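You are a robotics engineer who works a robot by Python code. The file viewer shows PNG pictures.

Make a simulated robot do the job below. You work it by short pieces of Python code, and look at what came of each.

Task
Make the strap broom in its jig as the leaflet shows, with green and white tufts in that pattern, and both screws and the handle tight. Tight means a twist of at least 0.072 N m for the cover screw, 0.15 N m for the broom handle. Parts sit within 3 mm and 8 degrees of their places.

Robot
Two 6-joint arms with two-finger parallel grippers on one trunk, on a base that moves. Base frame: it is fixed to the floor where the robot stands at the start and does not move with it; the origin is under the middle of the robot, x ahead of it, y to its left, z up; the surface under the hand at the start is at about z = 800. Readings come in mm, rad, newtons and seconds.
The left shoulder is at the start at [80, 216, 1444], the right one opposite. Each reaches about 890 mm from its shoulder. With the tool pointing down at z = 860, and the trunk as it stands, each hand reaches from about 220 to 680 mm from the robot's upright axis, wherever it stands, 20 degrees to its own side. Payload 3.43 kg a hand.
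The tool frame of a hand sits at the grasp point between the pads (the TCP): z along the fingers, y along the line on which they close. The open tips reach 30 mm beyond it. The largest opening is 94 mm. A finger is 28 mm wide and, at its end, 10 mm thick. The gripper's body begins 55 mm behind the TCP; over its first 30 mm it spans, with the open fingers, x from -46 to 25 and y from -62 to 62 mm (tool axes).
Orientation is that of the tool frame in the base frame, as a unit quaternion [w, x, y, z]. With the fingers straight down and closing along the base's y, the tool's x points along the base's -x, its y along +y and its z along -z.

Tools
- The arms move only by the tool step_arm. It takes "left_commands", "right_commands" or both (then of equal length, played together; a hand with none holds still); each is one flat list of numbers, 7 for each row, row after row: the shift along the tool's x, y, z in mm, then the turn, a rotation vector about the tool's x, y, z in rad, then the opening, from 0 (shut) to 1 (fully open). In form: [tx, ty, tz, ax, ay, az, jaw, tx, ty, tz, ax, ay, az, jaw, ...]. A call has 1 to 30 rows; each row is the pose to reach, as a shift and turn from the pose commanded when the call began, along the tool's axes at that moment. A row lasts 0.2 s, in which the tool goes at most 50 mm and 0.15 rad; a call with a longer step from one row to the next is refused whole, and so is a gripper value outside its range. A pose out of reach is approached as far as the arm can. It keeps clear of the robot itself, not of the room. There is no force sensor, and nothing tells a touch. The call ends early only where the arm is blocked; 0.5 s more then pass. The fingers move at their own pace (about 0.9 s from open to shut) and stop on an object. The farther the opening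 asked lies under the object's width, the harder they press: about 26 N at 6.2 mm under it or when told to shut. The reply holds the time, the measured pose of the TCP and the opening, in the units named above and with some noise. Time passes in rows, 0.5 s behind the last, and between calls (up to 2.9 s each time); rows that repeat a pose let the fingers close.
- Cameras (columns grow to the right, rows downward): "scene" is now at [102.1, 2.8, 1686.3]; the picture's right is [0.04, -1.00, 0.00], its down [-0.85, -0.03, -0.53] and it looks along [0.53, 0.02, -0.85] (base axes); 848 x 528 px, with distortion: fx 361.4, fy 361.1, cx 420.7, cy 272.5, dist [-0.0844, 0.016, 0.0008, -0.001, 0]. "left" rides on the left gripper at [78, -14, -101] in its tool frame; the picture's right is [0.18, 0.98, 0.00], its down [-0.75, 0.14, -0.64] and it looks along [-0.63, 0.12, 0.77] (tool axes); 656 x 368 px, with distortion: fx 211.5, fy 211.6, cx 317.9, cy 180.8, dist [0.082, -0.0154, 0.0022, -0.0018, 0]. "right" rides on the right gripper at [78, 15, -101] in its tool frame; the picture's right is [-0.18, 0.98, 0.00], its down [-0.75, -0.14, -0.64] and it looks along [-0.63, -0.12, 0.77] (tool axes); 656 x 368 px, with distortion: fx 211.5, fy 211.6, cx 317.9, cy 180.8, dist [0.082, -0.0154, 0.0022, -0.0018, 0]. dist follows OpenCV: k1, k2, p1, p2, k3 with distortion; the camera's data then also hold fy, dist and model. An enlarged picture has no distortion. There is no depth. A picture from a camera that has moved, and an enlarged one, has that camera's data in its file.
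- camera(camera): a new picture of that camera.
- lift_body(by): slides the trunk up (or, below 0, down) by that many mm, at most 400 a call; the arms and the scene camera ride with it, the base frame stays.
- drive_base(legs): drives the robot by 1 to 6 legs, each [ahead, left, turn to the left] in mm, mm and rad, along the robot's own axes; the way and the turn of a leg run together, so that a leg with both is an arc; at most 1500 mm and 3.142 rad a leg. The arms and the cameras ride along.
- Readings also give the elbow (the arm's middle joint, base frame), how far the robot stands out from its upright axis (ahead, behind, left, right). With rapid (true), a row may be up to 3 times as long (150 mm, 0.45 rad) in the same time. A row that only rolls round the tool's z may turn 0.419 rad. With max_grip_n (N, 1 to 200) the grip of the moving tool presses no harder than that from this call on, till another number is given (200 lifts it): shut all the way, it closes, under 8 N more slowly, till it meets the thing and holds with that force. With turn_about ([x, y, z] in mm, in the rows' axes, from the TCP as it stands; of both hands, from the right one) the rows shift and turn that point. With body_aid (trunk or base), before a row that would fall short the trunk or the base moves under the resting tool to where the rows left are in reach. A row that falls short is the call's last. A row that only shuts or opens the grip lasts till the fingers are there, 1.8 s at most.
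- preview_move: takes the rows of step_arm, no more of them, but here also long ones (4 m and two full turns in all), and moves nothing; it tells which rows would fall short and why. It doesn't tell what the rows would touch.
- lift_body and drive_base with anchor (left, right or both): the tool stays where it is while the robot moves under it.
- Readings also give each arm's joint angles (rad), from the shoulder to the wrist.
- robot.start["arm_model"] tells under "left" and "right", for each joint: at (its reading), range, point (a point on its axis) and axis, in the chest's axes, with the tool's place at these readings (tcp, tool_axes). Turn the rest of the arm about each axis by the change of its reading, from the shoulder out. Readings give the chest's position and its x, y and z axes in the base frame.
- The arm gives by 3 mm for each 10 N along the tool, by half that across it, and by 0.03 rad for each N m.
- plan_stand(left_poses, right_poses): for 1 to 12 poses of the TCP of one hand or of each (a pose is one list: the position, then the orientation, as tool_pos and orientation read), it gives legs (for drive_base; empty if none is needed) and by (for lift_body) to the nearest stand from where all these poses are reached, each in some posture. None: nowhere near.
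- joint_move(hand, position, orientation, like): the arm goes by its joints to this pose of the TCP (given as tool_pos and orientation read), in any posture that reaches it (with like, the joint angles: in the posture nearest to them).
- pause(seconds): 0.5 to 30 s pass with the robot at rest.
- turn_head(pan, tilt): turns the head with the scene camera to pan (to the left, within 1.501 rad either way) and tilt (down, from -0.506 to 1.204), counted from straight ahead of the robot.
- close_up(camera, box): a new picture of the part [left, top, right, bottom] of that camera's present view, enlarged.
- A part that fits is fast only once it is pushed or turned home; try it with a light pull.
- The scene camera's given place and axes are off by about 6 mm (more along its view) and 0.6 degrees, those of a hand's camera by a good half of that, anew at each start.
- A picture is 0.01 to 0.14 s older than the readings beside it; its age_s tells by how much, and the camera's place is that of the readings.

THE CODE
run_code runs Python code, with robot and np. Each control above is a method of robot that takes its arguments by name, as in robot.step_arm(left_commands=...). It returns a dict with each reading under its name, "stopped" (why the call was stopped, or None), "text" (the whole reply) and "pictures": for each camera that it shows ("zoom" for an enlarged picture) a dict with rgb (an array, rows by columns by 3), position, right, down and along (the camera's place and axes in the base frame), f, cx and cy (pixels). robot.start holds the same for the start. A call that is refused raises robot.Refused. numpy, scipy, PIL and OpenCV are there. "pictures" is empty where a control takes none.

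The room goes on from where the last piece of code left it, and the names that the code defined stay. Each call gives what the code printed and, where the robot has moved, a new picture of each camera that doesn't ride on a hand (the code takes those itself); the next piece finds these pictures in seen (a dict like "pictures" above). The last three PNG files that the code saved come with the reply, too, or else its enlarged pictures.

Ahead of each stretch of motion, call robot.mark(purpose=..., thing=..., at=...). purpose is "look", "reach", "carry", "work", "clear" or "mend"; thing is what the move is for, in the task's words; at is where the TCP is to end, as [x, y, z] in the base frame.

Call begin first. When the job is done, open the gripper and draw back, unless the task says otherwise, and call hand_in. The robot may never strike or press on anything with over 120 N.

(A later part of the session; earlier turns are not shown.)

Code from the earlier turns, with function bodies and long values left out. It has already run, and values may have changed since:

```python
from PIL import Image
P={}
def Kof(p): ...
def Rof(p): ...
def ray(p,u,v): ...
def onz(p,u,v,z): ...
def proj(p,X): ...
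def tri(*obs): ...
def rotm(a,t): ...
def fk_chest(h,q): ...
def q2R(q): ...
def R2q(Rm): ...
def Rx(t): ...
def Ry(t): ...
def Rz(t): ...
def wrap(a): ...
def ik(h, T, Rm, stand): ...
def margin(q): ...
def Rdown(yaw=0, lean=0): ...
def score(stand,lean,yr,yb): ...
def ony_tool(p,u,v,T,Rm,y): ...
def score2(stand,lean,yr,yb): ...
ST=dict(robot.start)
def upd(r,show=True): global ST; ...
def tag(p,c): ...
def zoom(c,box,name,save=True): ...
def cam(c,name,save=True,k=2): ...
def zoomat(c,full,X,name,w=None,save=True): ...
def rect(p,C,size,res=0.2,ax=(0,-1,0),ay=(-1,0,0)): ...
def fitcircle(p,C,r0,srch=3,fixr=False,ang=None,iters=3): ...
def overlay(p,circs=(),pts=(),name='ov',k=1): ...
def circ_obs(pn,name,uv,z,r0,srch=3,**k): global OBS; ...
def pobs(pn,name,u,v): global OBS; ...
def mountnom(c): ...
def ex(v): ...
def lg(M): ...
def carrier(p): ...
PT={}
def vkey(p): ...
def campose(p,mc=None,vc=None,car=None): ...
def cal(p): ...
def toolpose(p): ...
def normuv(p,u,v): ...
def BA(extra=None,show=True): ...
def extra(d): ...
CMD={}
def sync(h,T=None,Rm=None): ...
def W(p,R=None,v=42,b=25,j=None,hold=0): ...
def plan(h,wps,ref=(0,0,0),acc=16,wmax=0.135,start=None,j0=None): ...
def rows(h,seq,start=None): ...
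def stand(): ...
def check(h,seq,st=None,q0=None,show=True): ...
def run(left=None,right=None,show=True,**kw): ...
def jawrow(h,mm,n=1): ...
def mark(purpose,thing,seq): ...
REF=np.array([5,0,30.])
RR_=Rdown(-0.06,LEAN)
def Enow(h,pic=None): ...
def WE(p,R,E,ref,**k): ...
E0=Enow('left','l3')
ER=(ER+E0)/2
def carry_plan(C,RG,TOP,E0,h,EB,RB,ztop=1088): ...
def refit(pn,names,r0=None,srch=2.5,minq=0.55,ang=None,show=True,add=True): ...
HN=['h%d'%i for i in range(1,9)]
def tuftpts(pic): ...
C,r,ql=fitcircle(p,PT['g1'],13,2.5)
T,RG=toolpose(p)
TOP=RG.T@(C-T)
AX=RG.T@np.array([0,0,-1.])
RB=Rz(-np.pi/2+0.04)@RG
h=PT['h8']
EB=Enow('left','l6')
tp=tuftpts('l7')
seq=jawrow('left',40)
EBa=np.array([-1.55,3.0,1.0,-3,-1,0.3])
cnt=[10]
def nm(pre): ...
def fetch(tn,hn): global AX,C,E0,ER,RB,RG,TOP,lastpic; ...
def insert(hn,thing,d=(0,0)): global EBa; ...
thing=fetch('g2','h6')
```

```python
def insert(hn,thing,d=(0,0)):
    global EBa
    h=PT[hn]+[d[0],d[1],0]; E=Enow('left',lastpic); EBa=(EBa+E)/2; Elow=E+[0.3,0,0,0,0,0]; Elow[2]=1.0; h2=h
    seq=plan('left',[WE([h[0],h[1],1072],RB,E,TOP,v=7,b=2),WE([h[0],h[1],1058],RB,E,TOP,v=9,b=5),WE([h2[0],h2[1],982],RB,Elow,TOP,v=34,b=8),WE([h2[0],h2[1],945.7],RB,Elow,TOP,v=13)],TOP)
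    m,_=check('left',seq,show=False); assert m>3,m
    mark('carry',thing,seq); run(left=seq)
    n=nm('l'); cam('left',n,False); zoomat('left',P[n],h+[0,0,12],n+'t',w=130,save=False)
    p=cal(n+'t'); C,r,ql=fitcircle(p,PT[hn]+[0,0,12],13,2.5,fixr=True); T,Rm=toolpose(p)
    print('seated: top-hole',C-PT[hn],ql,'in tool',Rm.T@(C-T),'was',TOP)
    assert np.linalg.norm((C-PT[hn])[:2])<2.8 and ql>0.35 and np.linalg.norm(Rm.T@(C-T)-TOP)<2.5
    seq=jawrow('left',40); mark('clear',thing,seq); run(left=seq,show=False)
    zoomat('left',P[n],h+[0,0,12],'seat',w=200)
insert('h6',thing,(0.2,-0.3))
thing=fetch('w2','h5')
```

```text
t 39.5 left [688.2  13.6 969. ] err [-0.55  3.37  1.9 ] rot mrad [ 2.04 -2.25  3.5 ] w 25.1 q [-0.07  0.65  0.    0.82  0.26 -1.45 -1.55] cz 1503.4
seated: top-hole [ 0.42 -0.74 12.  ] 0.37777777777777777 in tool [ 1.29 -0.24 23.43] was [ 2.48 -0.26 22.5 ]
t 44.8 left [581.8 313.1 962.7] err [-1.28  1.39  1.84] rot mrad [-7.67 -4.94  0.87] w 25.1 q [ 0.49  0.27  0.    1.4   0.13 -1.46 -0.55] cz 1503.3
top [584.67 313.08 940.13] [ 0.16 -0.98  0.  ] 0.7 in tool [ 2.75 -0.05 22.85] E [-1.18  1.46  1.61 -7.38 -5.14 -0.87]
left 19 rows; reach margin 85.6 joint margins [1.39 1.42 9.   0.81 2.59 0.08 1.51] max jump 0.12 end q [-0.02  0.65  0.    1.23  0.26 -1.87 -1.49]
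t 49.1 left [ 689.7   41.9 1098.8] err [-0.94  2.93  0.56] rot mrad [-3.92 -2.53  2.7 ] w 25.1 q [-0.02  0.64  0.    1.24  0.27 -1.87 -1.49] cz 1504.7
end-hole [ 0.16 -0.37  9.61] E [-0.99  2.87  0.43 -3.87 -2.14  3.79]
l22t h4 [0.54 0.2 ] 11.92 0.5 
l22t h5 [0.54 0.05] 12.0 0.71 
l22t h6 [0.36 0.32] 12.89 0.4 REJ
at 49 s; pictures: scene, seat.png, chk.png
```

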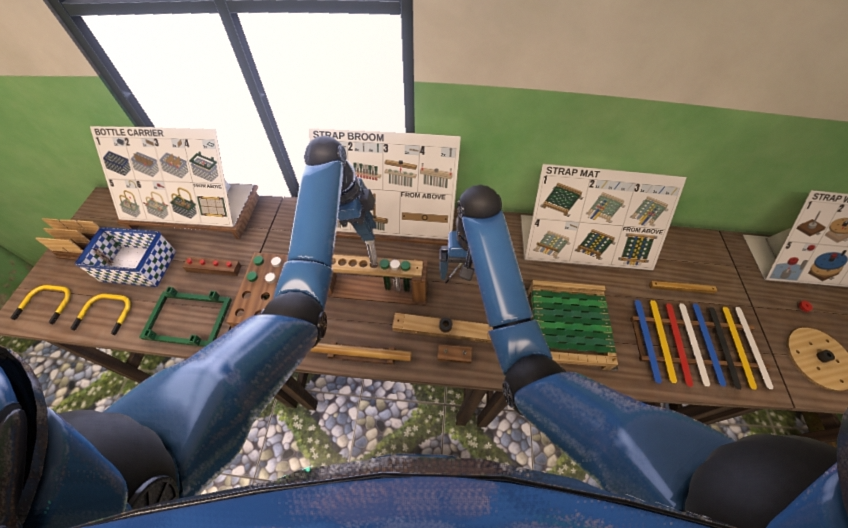

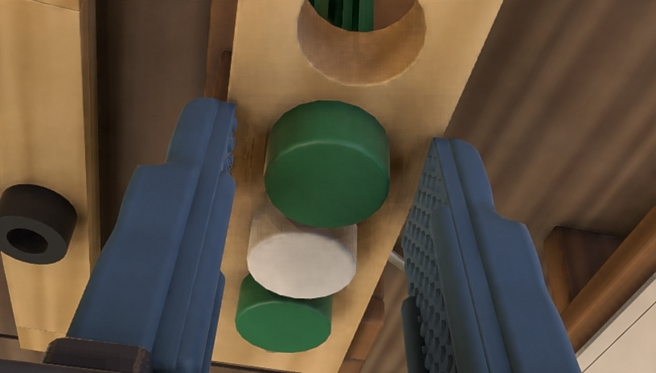

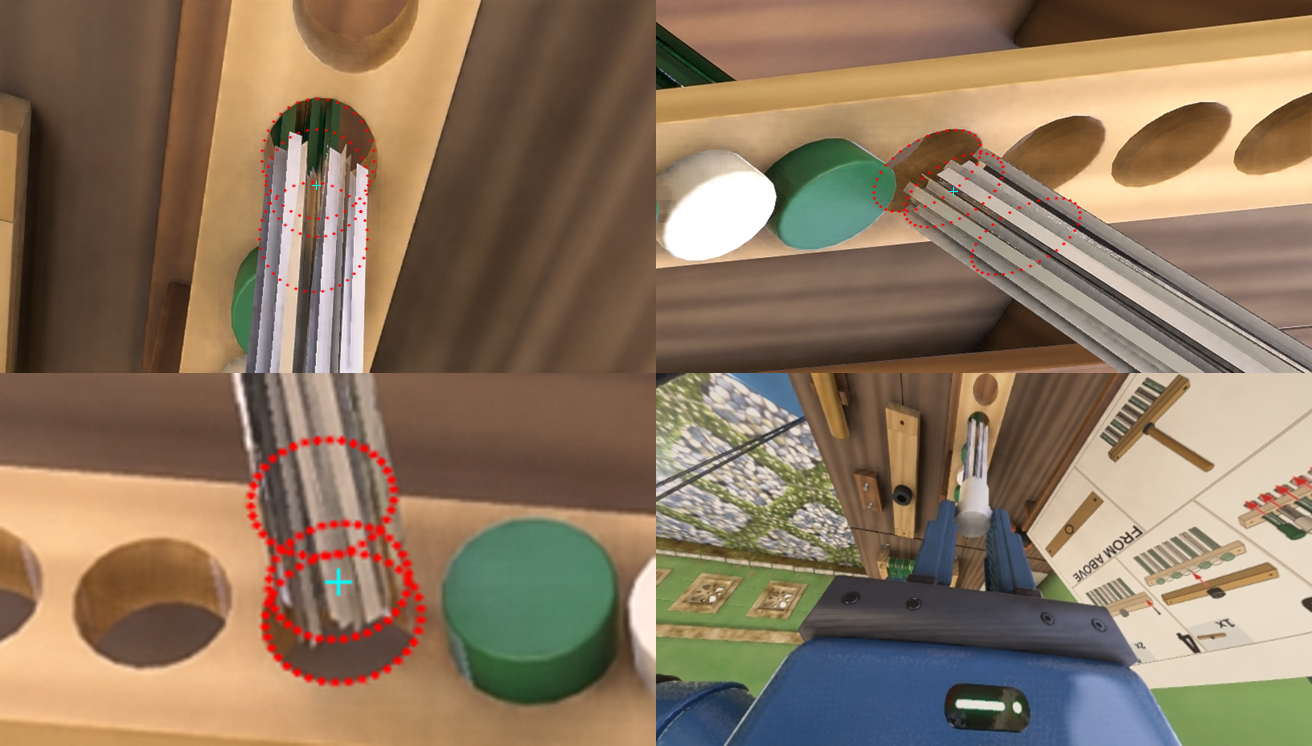

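```python
insert('h5',thing,(0.4,-0.2))
thing=fetch('w3','h4')
```

```text
t 51.2 left [690.4  41.7 969.5] err [-0.28  2.76  1.99] rot mrad [-6.63 -2.43  0.2 ] w 25.1 q [-0.02  0.65  0.    0.81  0.26 -1.47 -1.61] cz 1504.7
seated: top-hole [ 0.81 -1.13 12.  ] 0.5888888888888889 in tool [ 1.95 -0.24 23.8 ] was [ 2.75 -0.05 22.85]
t 56.5 left [633.5 310.7 962.5] err [-1.4   1.55  2.03] rot mrad [-6.47  0.54 -1.13] w 25.5 q [ 0.43  0.41  0.    1.19  0.12 -1.39 -0.5 ] cz 1504.0
top [636.83 310.67 940.12] [ 0.51 -0.3   0.  ] 0.7222222222222222 in tool [ 2.07 -0.05 22.82] E [-1.41  1.63  1.95 -6.42  0.13 -2.05]
left 19 rows; reach margin 80.0 joint margins [1.44 1.5  9.   1.   2.6  0.09 1.46] max jump 0.12 end q [ 0.03  0.66  0.    1.21  0.26 -1.87 -1.55]
t 60.7 left [ 691.4   72.3 1098.9] err [-0.89  3.81  0.77] rot mrad [-3.69 -4.4   0.45] w 25.5 q [ 0.03  0.64  0.    1.23  0.26 -1.88 -1.55] cz 1503.1
end-hole [0.67 0.67 9.85] E [-0.86  3.68  0.61 -3.6  -5.2  -0.19]
l27t h3 [0.7  0.01] 11.91 0.53 
l27t h4 [0.54 0.12] 11.84 0.63 
l27t h5 [0.64 0.67] 12.7 0.41 REJ
at 61 s; pictures: scene, seat.png, chk.png
```

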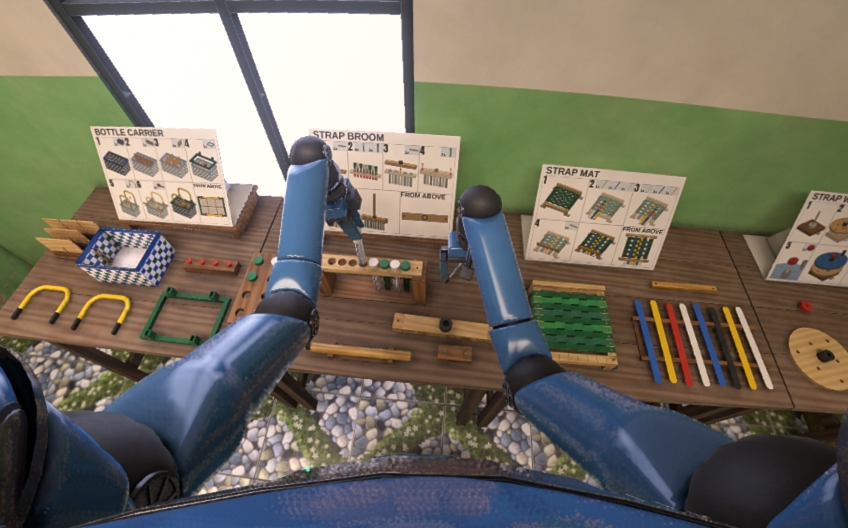

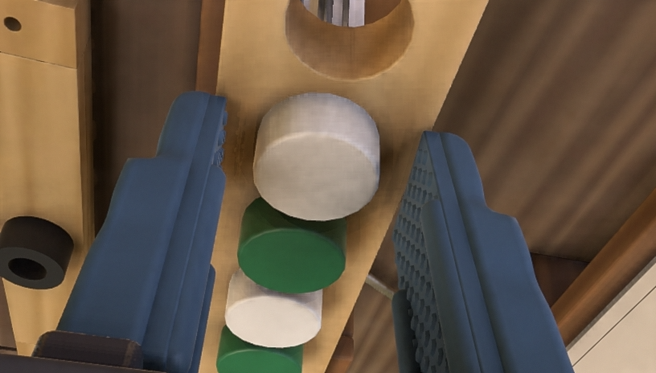

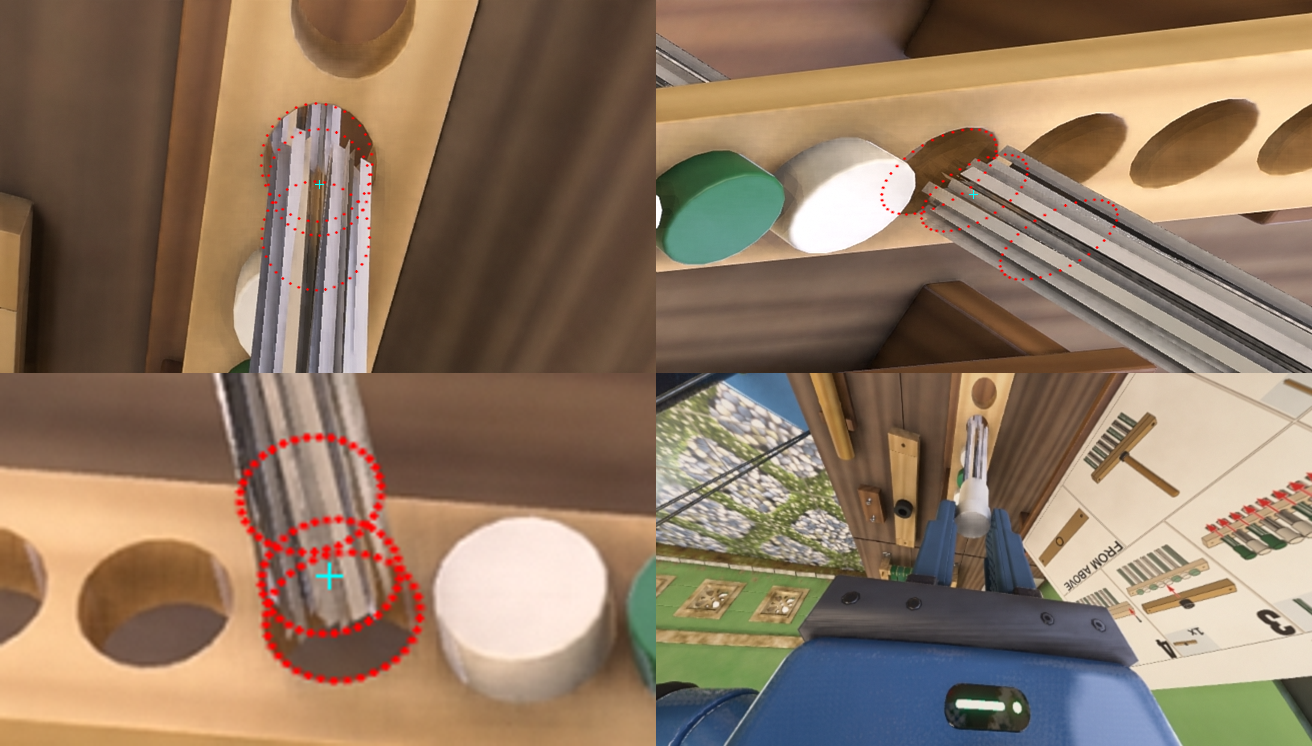

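```python
insert('h4',thing,(0.3,-0.2))
thing=fetch('g3','h3')
```

```text
t 62.9 left [690.4  70.1 968. ] err [-1.73  2.53  0.67] rot mrad [-4.07 -7.76 -1.89] w 25.5 q [ 0.03  0.65  0.    0.81  0.25 -1.48 -1.65] cz 1503.1
seated: top-hole [-0.75 -0.37 12.  ] 0.6333333333333333 in tool [ 2.65 -0.24 22.02] was [ 2.07 -0.05 22.82]
t 67.9 left [637.6 364.1 963.1] err [-0.72  2.83  2.98] rot mrad [-4.82 -4.03 -1.6 ] w 25.0 q [ 0.52  0.51  0.    1.03  0.14 -1.33 -0.6 ] cz 1504.7
top [640.98 364.08 940.14] [1.38 1.15 0.  ] 0.6777777777777778 in tool [ 2.3  -0.09 23.37] E [-0.67  2.79  2.77 -3.48 -4.01 -1.94]
left 19 rows; reach margin 58.4 joint margins [1.35 1.5  9.   1.02 2.6  0.08 1.41] max jump 0.12 end q [ 0.08  0.66  0.    1.2   0.26 -1.88 -1.6 ]
t 72.2 left [ 691.2  100.7 1097.7] err [-2.66  3.56 -0.95] rot mrad [-1.2  -6.01  0.46] w 25.0 q [ 0.08  0.65  0.    1.22  0.26 -1.89 -1.6 ] cz 1504.2
end-hole [-1.07  0.69  8.29] E [-2.53  3.56 -0.89 -0.54 -6.87 -0.07]
l32t h2 [-0.28  0.15] 11.82 0.52 
l32t h3 [-0.23  0.2 ] 11.91 0.66 
l32t h4 [-0.6  -0.47] 12.84 0.48 REJ
at 72 s; pictures: scene, seat.png, chk.png
```

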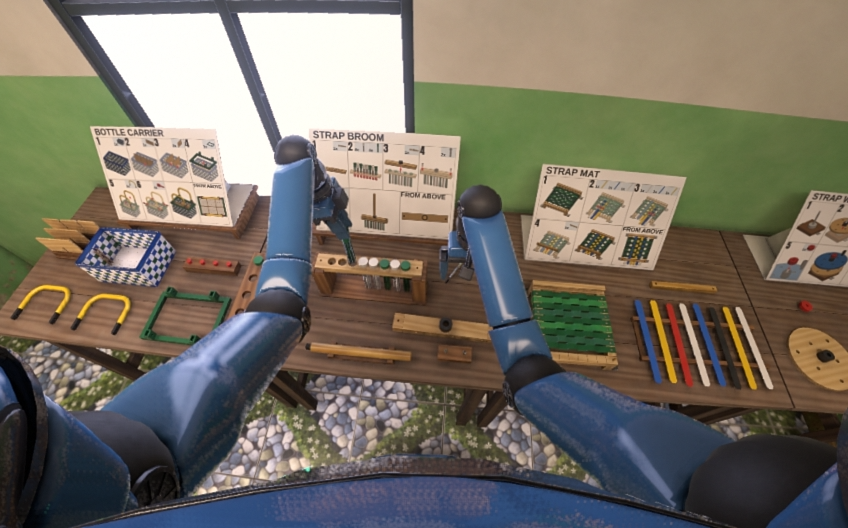

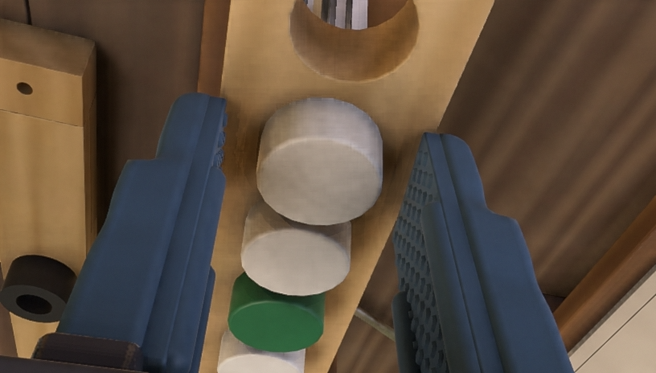

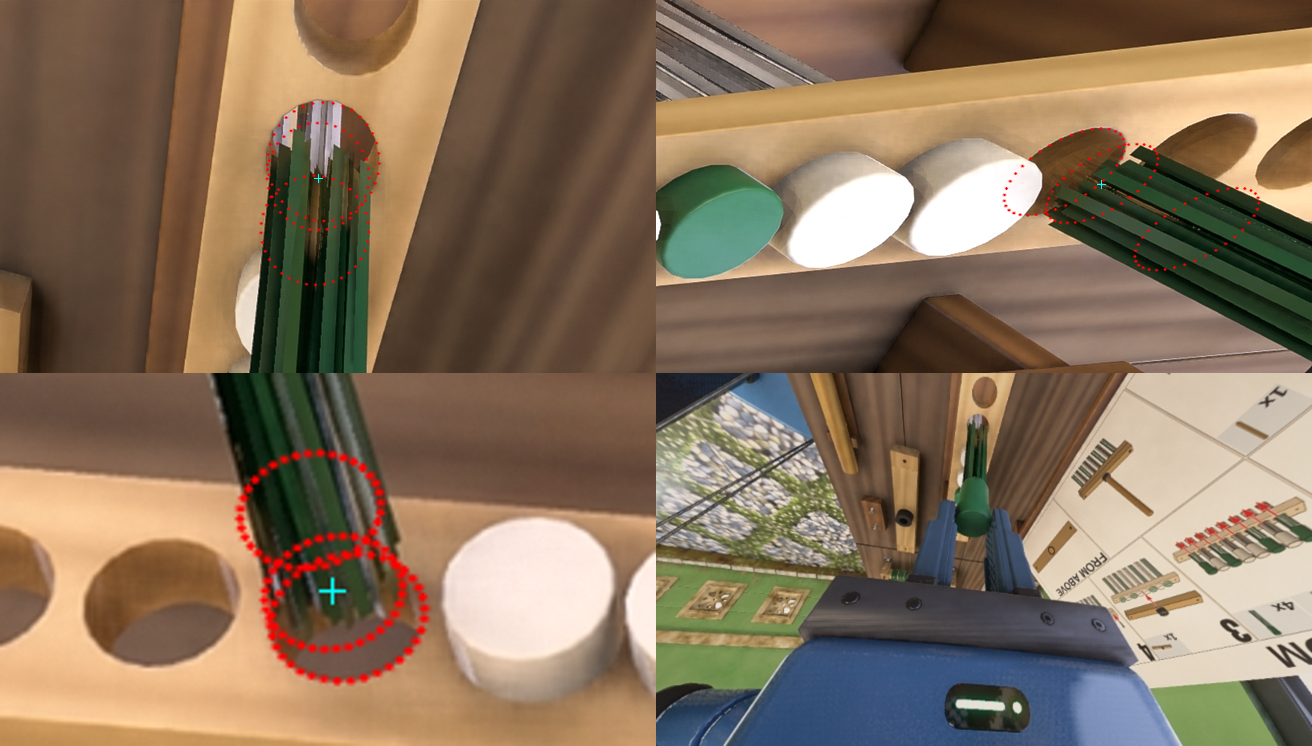

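```python
insert('h3',thing,(-0.2,-0.1))
thing=fetch('w4','h2')
```

```text
t 74.2 left [693.7  99.3 968.8] err [-1.25  2.51  0.9 ] rot mrad [ 1.77 -0.95 -1.65] w 25.0 q [ 0.08  0.68  0.    0.76  0.25 -1.47 -1.71] cz 1504.2
seated: top-hole [ 0.76 -0.51 12.  ] 0.5222222222222223 in tool [ 2.53 -0.21 22.9 ] was [ 2.3  -0.09 23.37]
t 79.5 left [685.  308.9 961.8] err [-1.55  3.21  2.28] rot mrad [-6.15 -5.32  3.8 ] w 25.0 q [ 0.39  0.59  0.    0.9   0.12 -1.26 -0.47] cz 1504.5
top [687.46 308.79 940.12] [-0.69  0.96  0.  ] 0.7222222222222222 in tool [ 2.89 -0.19 21.91] E [-1.38  3.28  2.27 -6.16 -5.82  3.82]
left 19 rows; reach margin 42.2 joint margins [1.49 1.48 9.   0.89 2.6  0.09 1.36] max jump 0.12 end q [ 0.13  0.68  0.    1.16  0.26 -1.88 -1.64]
t 83.8 left [ 695.2  129.  1099.4] err [-1.25  3.99  1.29] rot mrad [-0.73  0.53  6.85] w 25.0 q [ 0.13  0.68  0.    1.18  0.26 -1.88 -1.63] cz 1504.2
end-hole [-0.39  0.52 11.04] E [-1.23  3.81  1.14 -0.95  0.68  7.27]
l37t h1 [0.99 0.04] 11.9 0.54 
l37t h2 [ 0.87 -0.16] 12.04 0.77 
l37t h3 [ 0.31 -0.67] 12.83 0.44 REJ
at 84 s; pictures: scene, seat.png, chk.png
```

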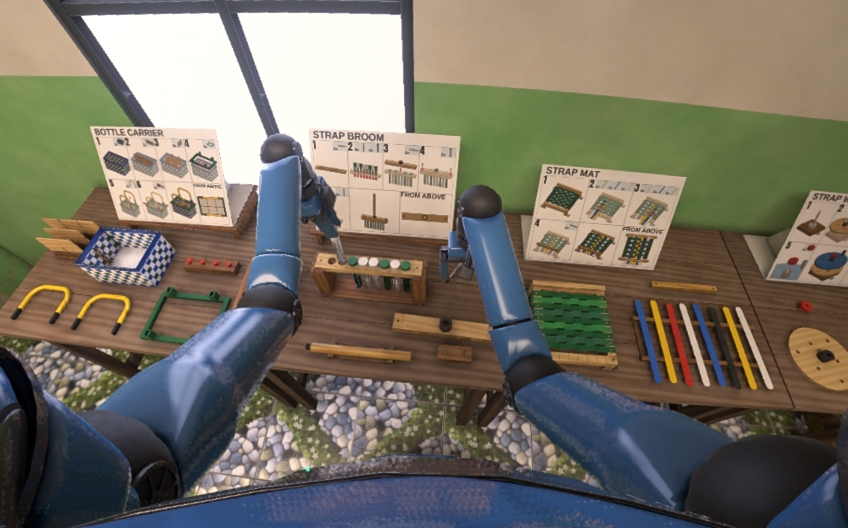

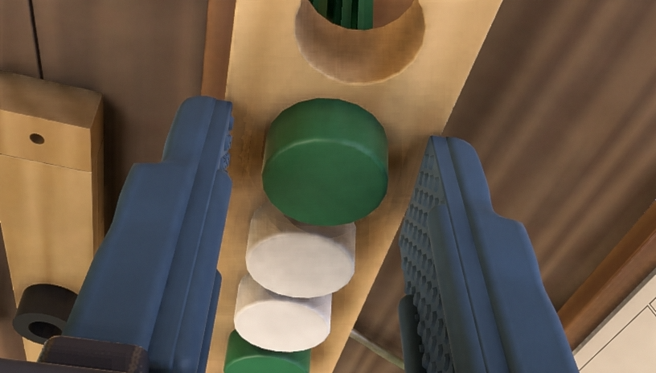

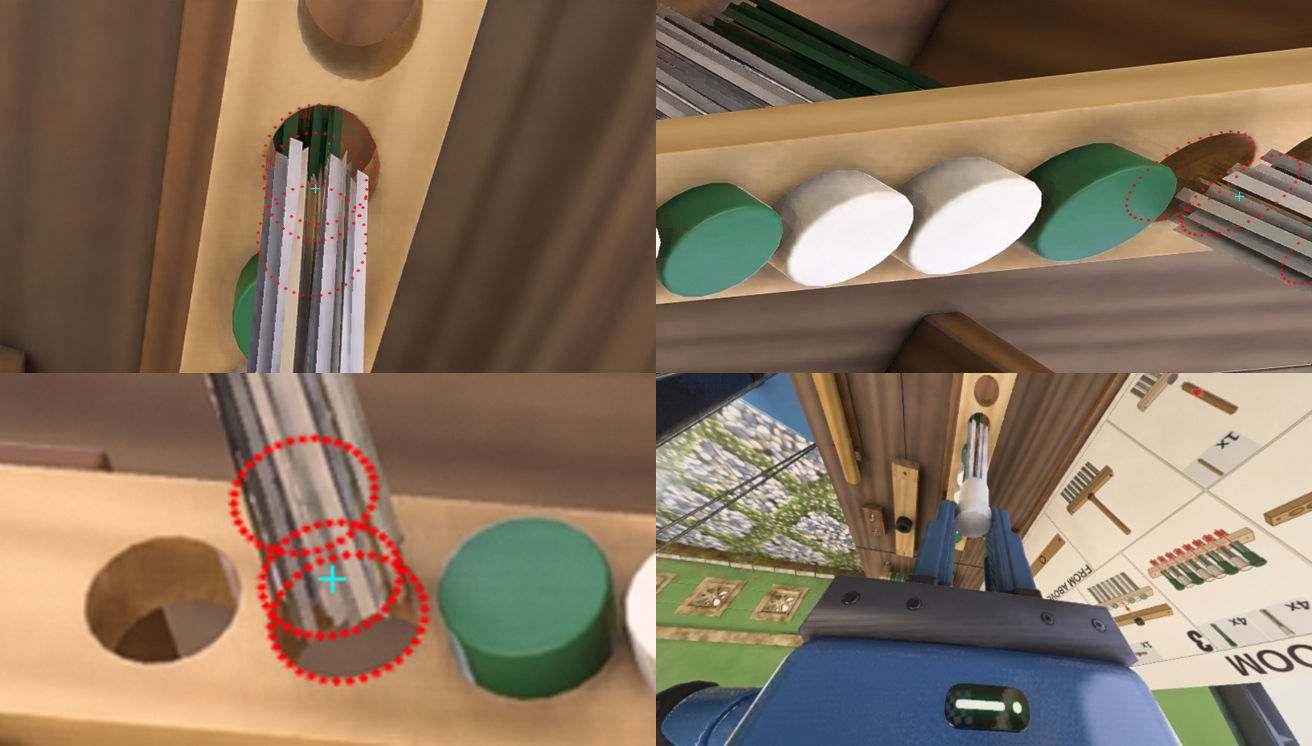

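```python
insert('h2',thing,(0.3,0.1))
thing=fetch('g4','h1')
```

```text
t 85.9 left [695.7 127.4 969.4] err [-0.25  2.66  2.76] rot mrad [-1.41 -4.66  5.08] w 25.0 q [ 0.13  0.7   0.    0.73  0.25 -1.46 -1.75] cz 1504.2
seated: top-hole [ 1.27 -2.   12.  ] 0.5777777777777777 in tool [ 2.08 -0.23 23.61] was [ 2.89 -0.19 21.91]
t 91.0 left [688.3 360.1 963.3] err [-1.76  2.86  3.82] rot mrad [-2.52 -5.04  5.03] w 25.4 q [ 0.47  0.71  0.    0.69  0.13 -1.18 -0.56] cz 1504.7
top [691.81 359.87 940.14] [ 0.35 -0.01  0.  ] 0.6333333333333333 in tool [ 2.19 -0.33 23.59] E [-1.52  2.71  3.56 -1.87 -5.48  4.01]
left 19 rows; reach margin 20.3 joint margins [1.4  1.46 9.   0.67 2.6  0.09 1.3 ] max jump 0.14 end q [ 0.18  0.7   0.    1.13  0.26 -1.87 -1.7 ]
t 95.2 left [ 697.9  158.7 1099.8] err [-0.04  3.88  0.89] rot mrad [-3.95 -0.6   0.52] w 25.4 q [ 0.18  0.69  0.    1.15  0.26 -1.88 -1.7 ] cz 1504.1
end-hole [ 0.95 -0.14  9.96] E [-0.19  3.81  0.71 -3.55 -0.12  0.77]
l42t h1 [0.48 0.02] 12.0 0.73 
l42t h2 [-1.61 -1.85] 11.68 0.38 REJ
at 95 s; pictures: scene, seat.png, chk.png
```

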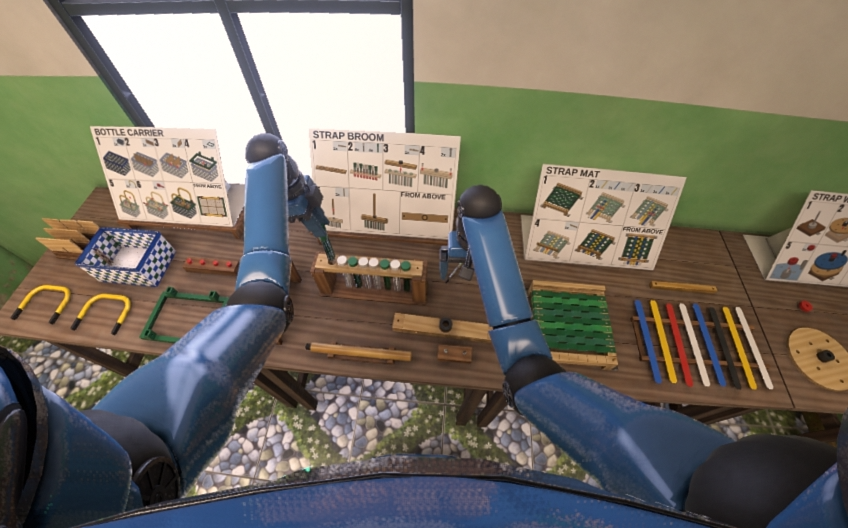

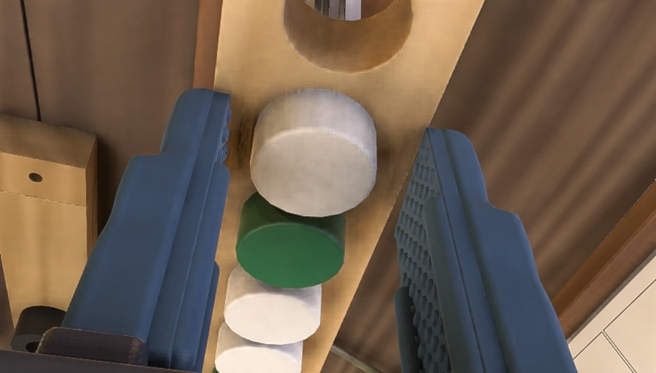

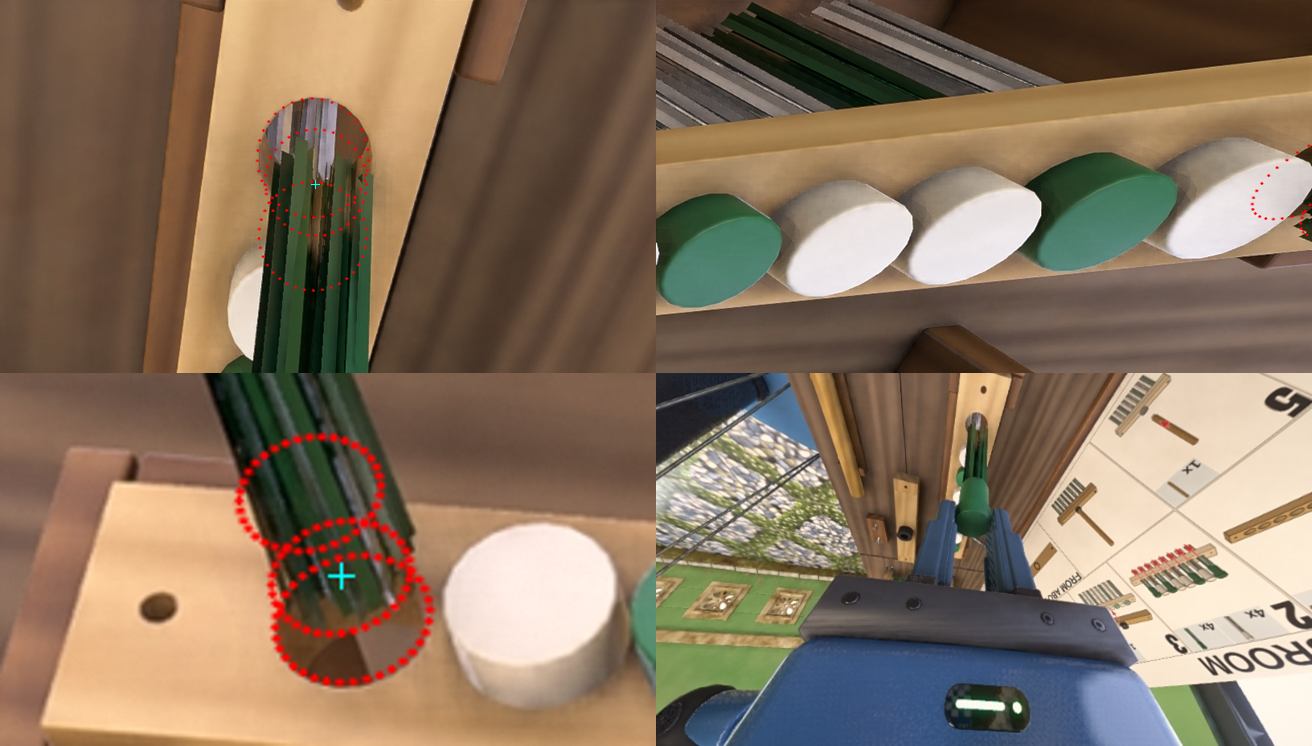

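```python
insert('h1',thing,(0.2,0.0))
cam('right','r50',False);cam('scene','s50',False);cam('left','l50',False)
zoomat('right',P['r50'],PT['sock'],'r50c',w=270); zoomat('scene',P['s50'],PT['sock'],'s50c')
p=cal('r1_c')
print('corners',[onz(p,*uv,PT['cL'][2]) for uv in [(51,54),(78,151),(598,103),(104,47),(125,148),(547,108)]], PT['cL'],PT['cR'],PT['sock'])
p=cal('s1_c'); print([onz(p,*uv,PT['cL'][2]) for uv in [(153,117),(137,204)]],[onz(p,140,223,z) for z in (798,800,802)])
print(fitcircle(cal('r1_c'),PT['sock'],18,2))
p=cal('s1_h'); print('block',[onz(p,*uv,934.3) for uv in [(135,206),(112,288),(750,252),(742,336)]])
```

```text
t 97.4 left [695.4 158.  969.7] err [-1.14  3.36  1.61] rot mrad [-1.73 -5.7  -3.08] w 25.4 q [ 0.18  0.71  0.    0.7   0.25 -1.46 -1.81] cz 1504.1
seated: top-hole [-0.27 -0.61 12.  ] 0.5888888888888889 in tool [ 1.85  0.11 23.96] was [ 2.19 -0.33 23.59]
corners [array([ 527.45, -301.21,  822.4 ]), array([ 572.39, -306.05,  822.4 ]), array([602.47, -17.68, 822.4 ]), array([ 529.73, -273.06,  822.4 ]), array([ 575.88, -279.01,  822.4 ]), array([599.79, -44.68, 822.4 ])] [578.05 -28.39 822.4 ] [ 551.18 -290.99  822.39] [ 564.74 -159.8   842.51]
[array([601.45, -18.04, 822.4 ]), array([555.88, -13.84, 822.4 ])] [array([556.61, -13.51, 798.  ]), array([555.77, -13.71, 800.  ]), array([554.92, -13.92, 802.  ])]
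(array([ 564.34, -160.18,  842.51]), np.float64(18.24915553531828), 0.7444444444444445)
block [array([720.93, 196.81, 934.3 ]), array([674.93, 198.69, 934.3 ]), array([704.55, -92.58, 934.3 ]), array([658.75, -90.48, 934.3 ])]
at 98 s; pictures: scene, seat.png, r50c.png, s50c.png
```

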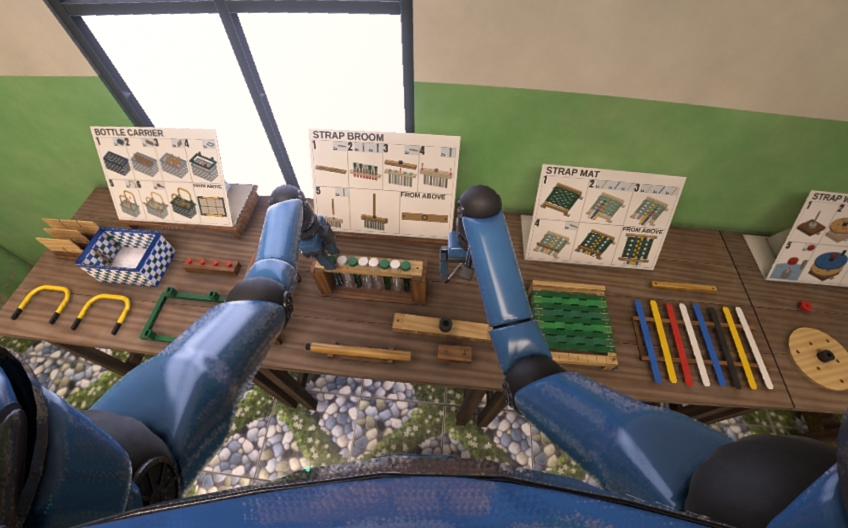

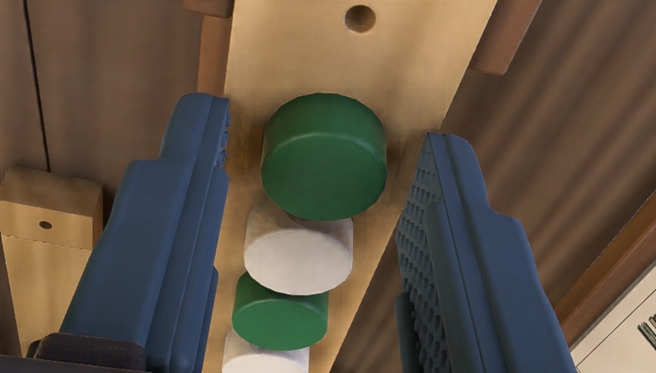

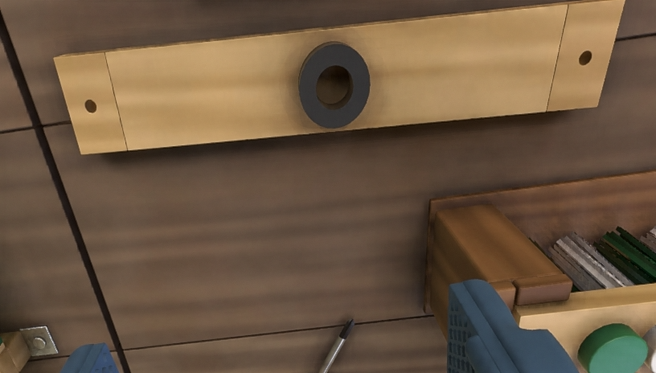

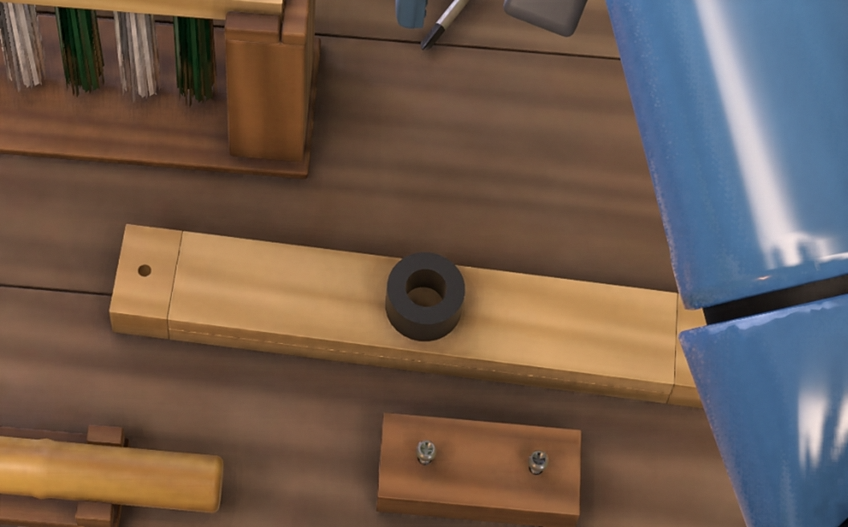

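```python
cc=(PT['cL']+PT['cR'])/2; dC=PT['cR']-PT['cL']; yawC=np.arctan2(dC[1],dC[0]); dB=PT['h8']-PT['h1']; yawB=np.arctan2(dB[1],dB[0]); print(cc,yawC,yawB)
RC=Rdown(yawC,0.27); REF0=np.array([0,0,30.]); EC=np.array([-1.5,2.5,2.8,-3,-4,1])
T0,Rc=CMD['left']; p0=T0+Rc@REF0
sl=plan('left',[W(p0+[0,0,38],v=25,b=14),WE([cc[0]+8,cc[1]+25,972],RC,EC,REF0,v=44,b=50,j=60),WE([cc[0],cc[1],865],RC,EC,REF0,v=40,b=10),WE([cc[0],cc[1],806.5],RC,EC,REF0,v=16)],REF0)
sr_=plan('right',[W([655,-345,1060],Rdown(0.5,0),v=40)])
check('left',sl);check('right',sr_)
print(robot.preview_move(left_commands=rows('left',sl),right_commands=rows('right',sr_+[sr_[-1]]*(len(sl)-len(sr_))))['text'])
p=cal('s50c'); print('holder',[onz(p,*uv,820) for uv in [(383,413),(581,430),(580,518),(378,497)]])
```

```text
[ 564.62 -159.69  822.4 ] -1.6727414897229036 -1.6293638391132115
left 16 rows; reach margin 3.3 joint margins [1.43 1.45 9.   0.38 2.55 0.31 1.21] max jump 0.16 end q [-0.43  0.61  0.    0.41  0.31 -0.96 -1.41]
right 7 rows; reach margin 106.4 joint margins [1.62 1.58 9.   1.07 2.86 0.08 2.47] max jump 0.5 end q [ 0.03  0.52  0.    1.35 -0.   -1.87  0.53]
every row is in reach
holder [array([ 512.06, -141.8 ,  820.  ]), array([ 507.14, -231.51,  820.  ]), array([ 466.3, -229.4,  820. ]), array([ 472.7 , -139.91,  820.  ])]
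at 98 s; pictures: scene
```

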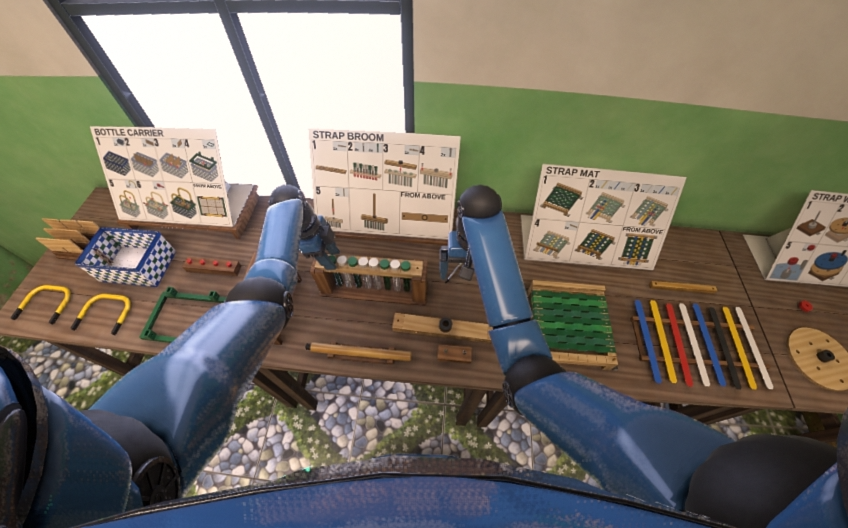

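```python
_ik=ik
def ik(h,T,Rm,st):
    s,m=_ik(h,T,Rm,st)
    if h=='right':
        for q in s: q[6]*=-1
    return s,m
RC=Rdown(yawC,0.4); REFC=np.array([3,0,30.])
p0=T0+Rc@REFC
sl=plan('left',[W(p0+[0,0,38],v=25,b=14),WE([cc[0]+8,cc[1]+25,974],RC,EC,REFC,v=44,b=50,j=60),WE([cc[0],cc[1],865],RC,EC,REFC,v=40,b=10),WE([cc[0],cc[1],807.5],RC,EC,REFC,v=16)],REFC)
check('left',sl);check('right',sr_)
mark('reach','cover',sl); run(left=sl,right=sr_)
cam('left','l51'); cam('right','r51'); print(Enow('left','l51'))
```

```text
left 16 rows; reach margin 3.4 joint margins [1.49 1.45 9.   0.38 2.39 0.31 1.21] max jump 0.16 end q [-0.38  0.59  0.    0.42  0.48 -0.95 -1.56]
right 7 rows; reach margin 106.4 joint margins [1.62 1.58 9.   1.07 2.86 0.08 2.47] max jump 0.19 end q [ 0.03  0.52  0.    1.35 -0.   -1.87 -0.53]
t 102.2 left [ 567.4 -151.1  835. ] err [0.38 2.22 1.5 ] rot mrad [-0.79 -2.99  1.62] w 58.9 q [-0.38  0.55  0.    0.49  0.46 -0.98 -1.54] cz 1504.2
t 102.2 right [ 653.7 -342.3 1061.7] err [-1.3  2.7  1.7] rot mrad [-2.43  1.44 -7.13] w 94.3 q [ 0.03  0.51  0.    1.36 -0.   -1.88 -0.52] cz 1504.2
[ 0.4   2.17  1.43 -0.97 -4.06  1.11]
at 102 s; pictures: scene, l51.png, r51.png
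```

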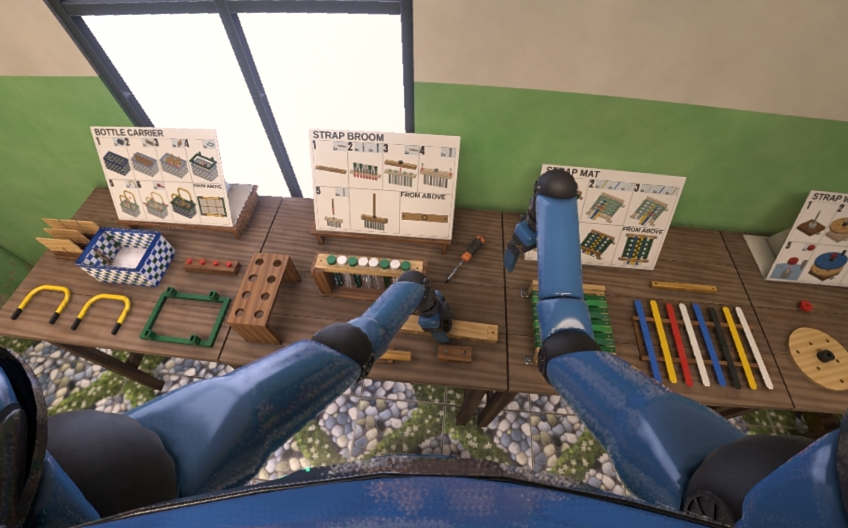

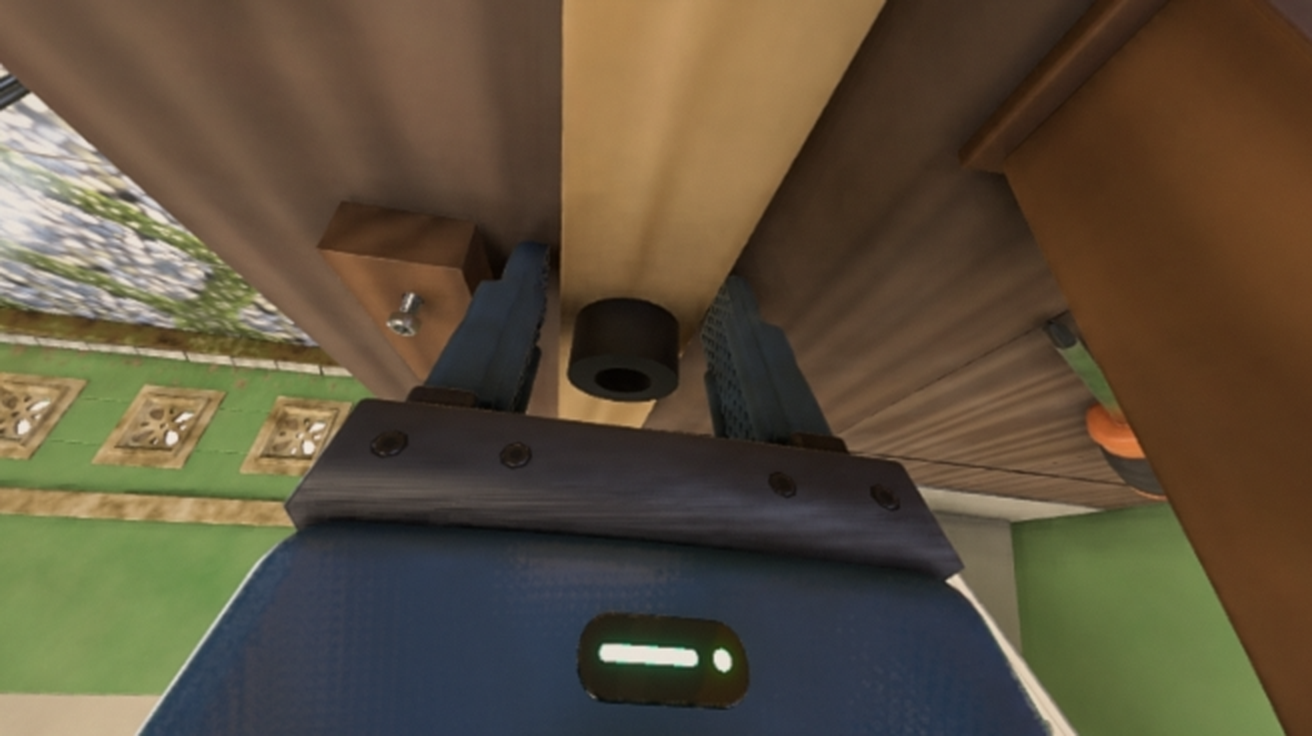

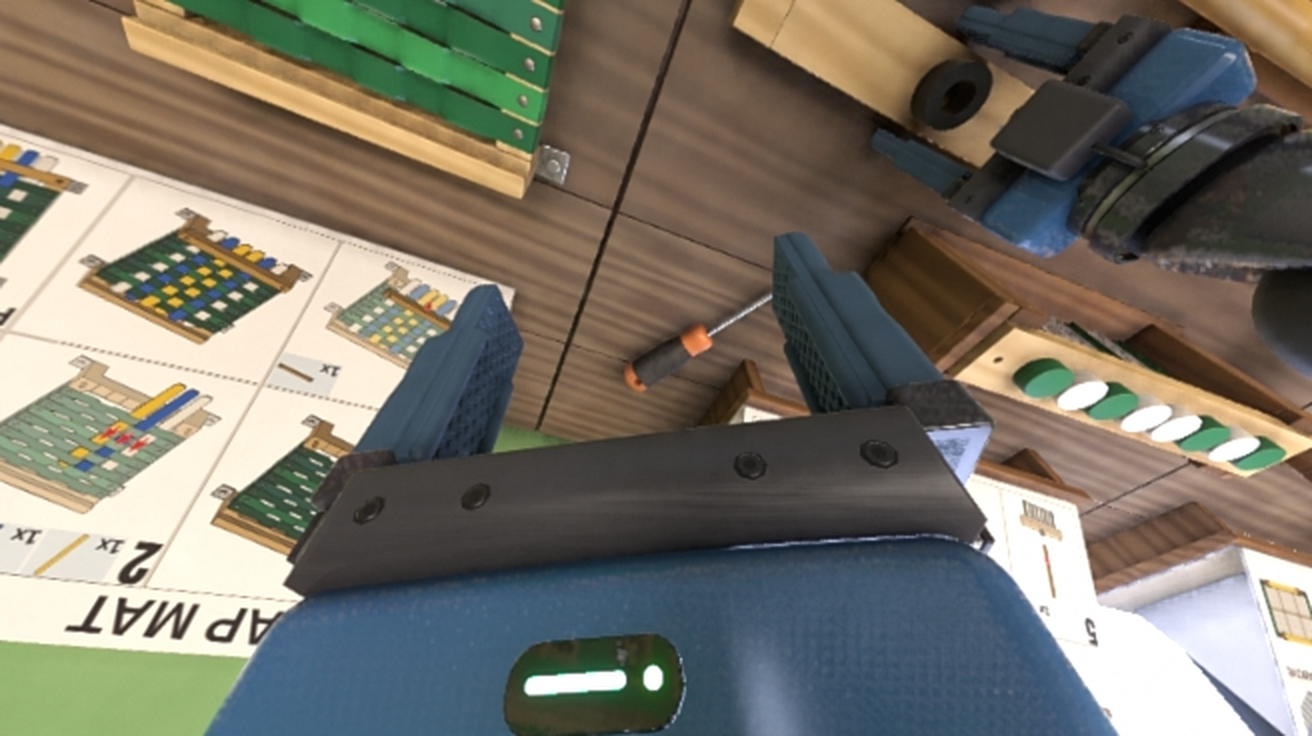

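```python
cam('scene','s51',False)
zoomat('left',P['l51'],PT['s1']-[0,0,5],'l51s',w=80)
zoomat('scene',P['s51'],[690,53,930],'s51b'); zoomat('scene',P['s51'],[800,-215,810],'s51d',w=100)
zoomat('left',P['l51'],PT['sock'],'l51c',w=150,save=False); zoomat('right',P['r51'],[810,-225,812],'r51d',save=False); zoomat('right',P['r51'],PT['pR'],'r51p',save=False); zoomat('right',P['r51'],PT['sock'],'r51c',save=False)
zoomat('scene',P['s51'],[520,-230,820],'s51c',save=False)
refit('l51c',['sock']);refit('r51p',['pR']);refit('r51c',['sock']);refit('s51b',['pL','pR']);refit('s51c',['cR'])
p=cal('s51b')
for n in HN:
    C,r,ql=fitcircle(p,PT[n]+[0,0,12],13,2.5,fixr=True); print(n,C-PT[n],ql)
seq=jawrow('left',0); mark('reach','cover',seq); run(left=seq)
```

```text
l51c sock [ 1.36 -1.34] 9.43 0.92 
r51p pR [ 0.59 -0.73] 2.88 1.0 
r51c sock [ 0.77 -0.11] 9.43 0.97 
s51b pL [-0.49 -0.33] 2.78 1.0 
s51b pR [-0.24 -0.27] 2.81 0.99 
s51c cR [-0.11 -0.37] 3.04 1.0 
h1 [-0.7  -0.55 12.  ] 0.7666666666666667
h2 [-0.74 -1.16 12.  ] 0.9111111111111111
h3 [-0.56 -0.91 12.  ] 0.7666666666666667
h4 [-0.58 -1.09 12.  ] 0.9333333333333333
h5 [-0.46 -0.32 12.  ] 0.9444444444444444
h6 [-0.61 -0.8  12.  ] 0.7444444444444445
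h7 [-0.92 -0.2  12.  ] 0.9444444444444444
h8 [-0.89  0.33 12.  ] 0.8888888888888888
t 103.4 left [ 567.8 -151.1  835.1] err [0.78 2.22 1.6 ] rot mrad [-1.84 -1.83  0.05] w 45.8 q [-0.38  0.56  0.    0.48  0.47 -0.98 -1.55] cz 1504.2
at 103 s; pictures: scene, l51s.png, s51b.png, s51d.png
```

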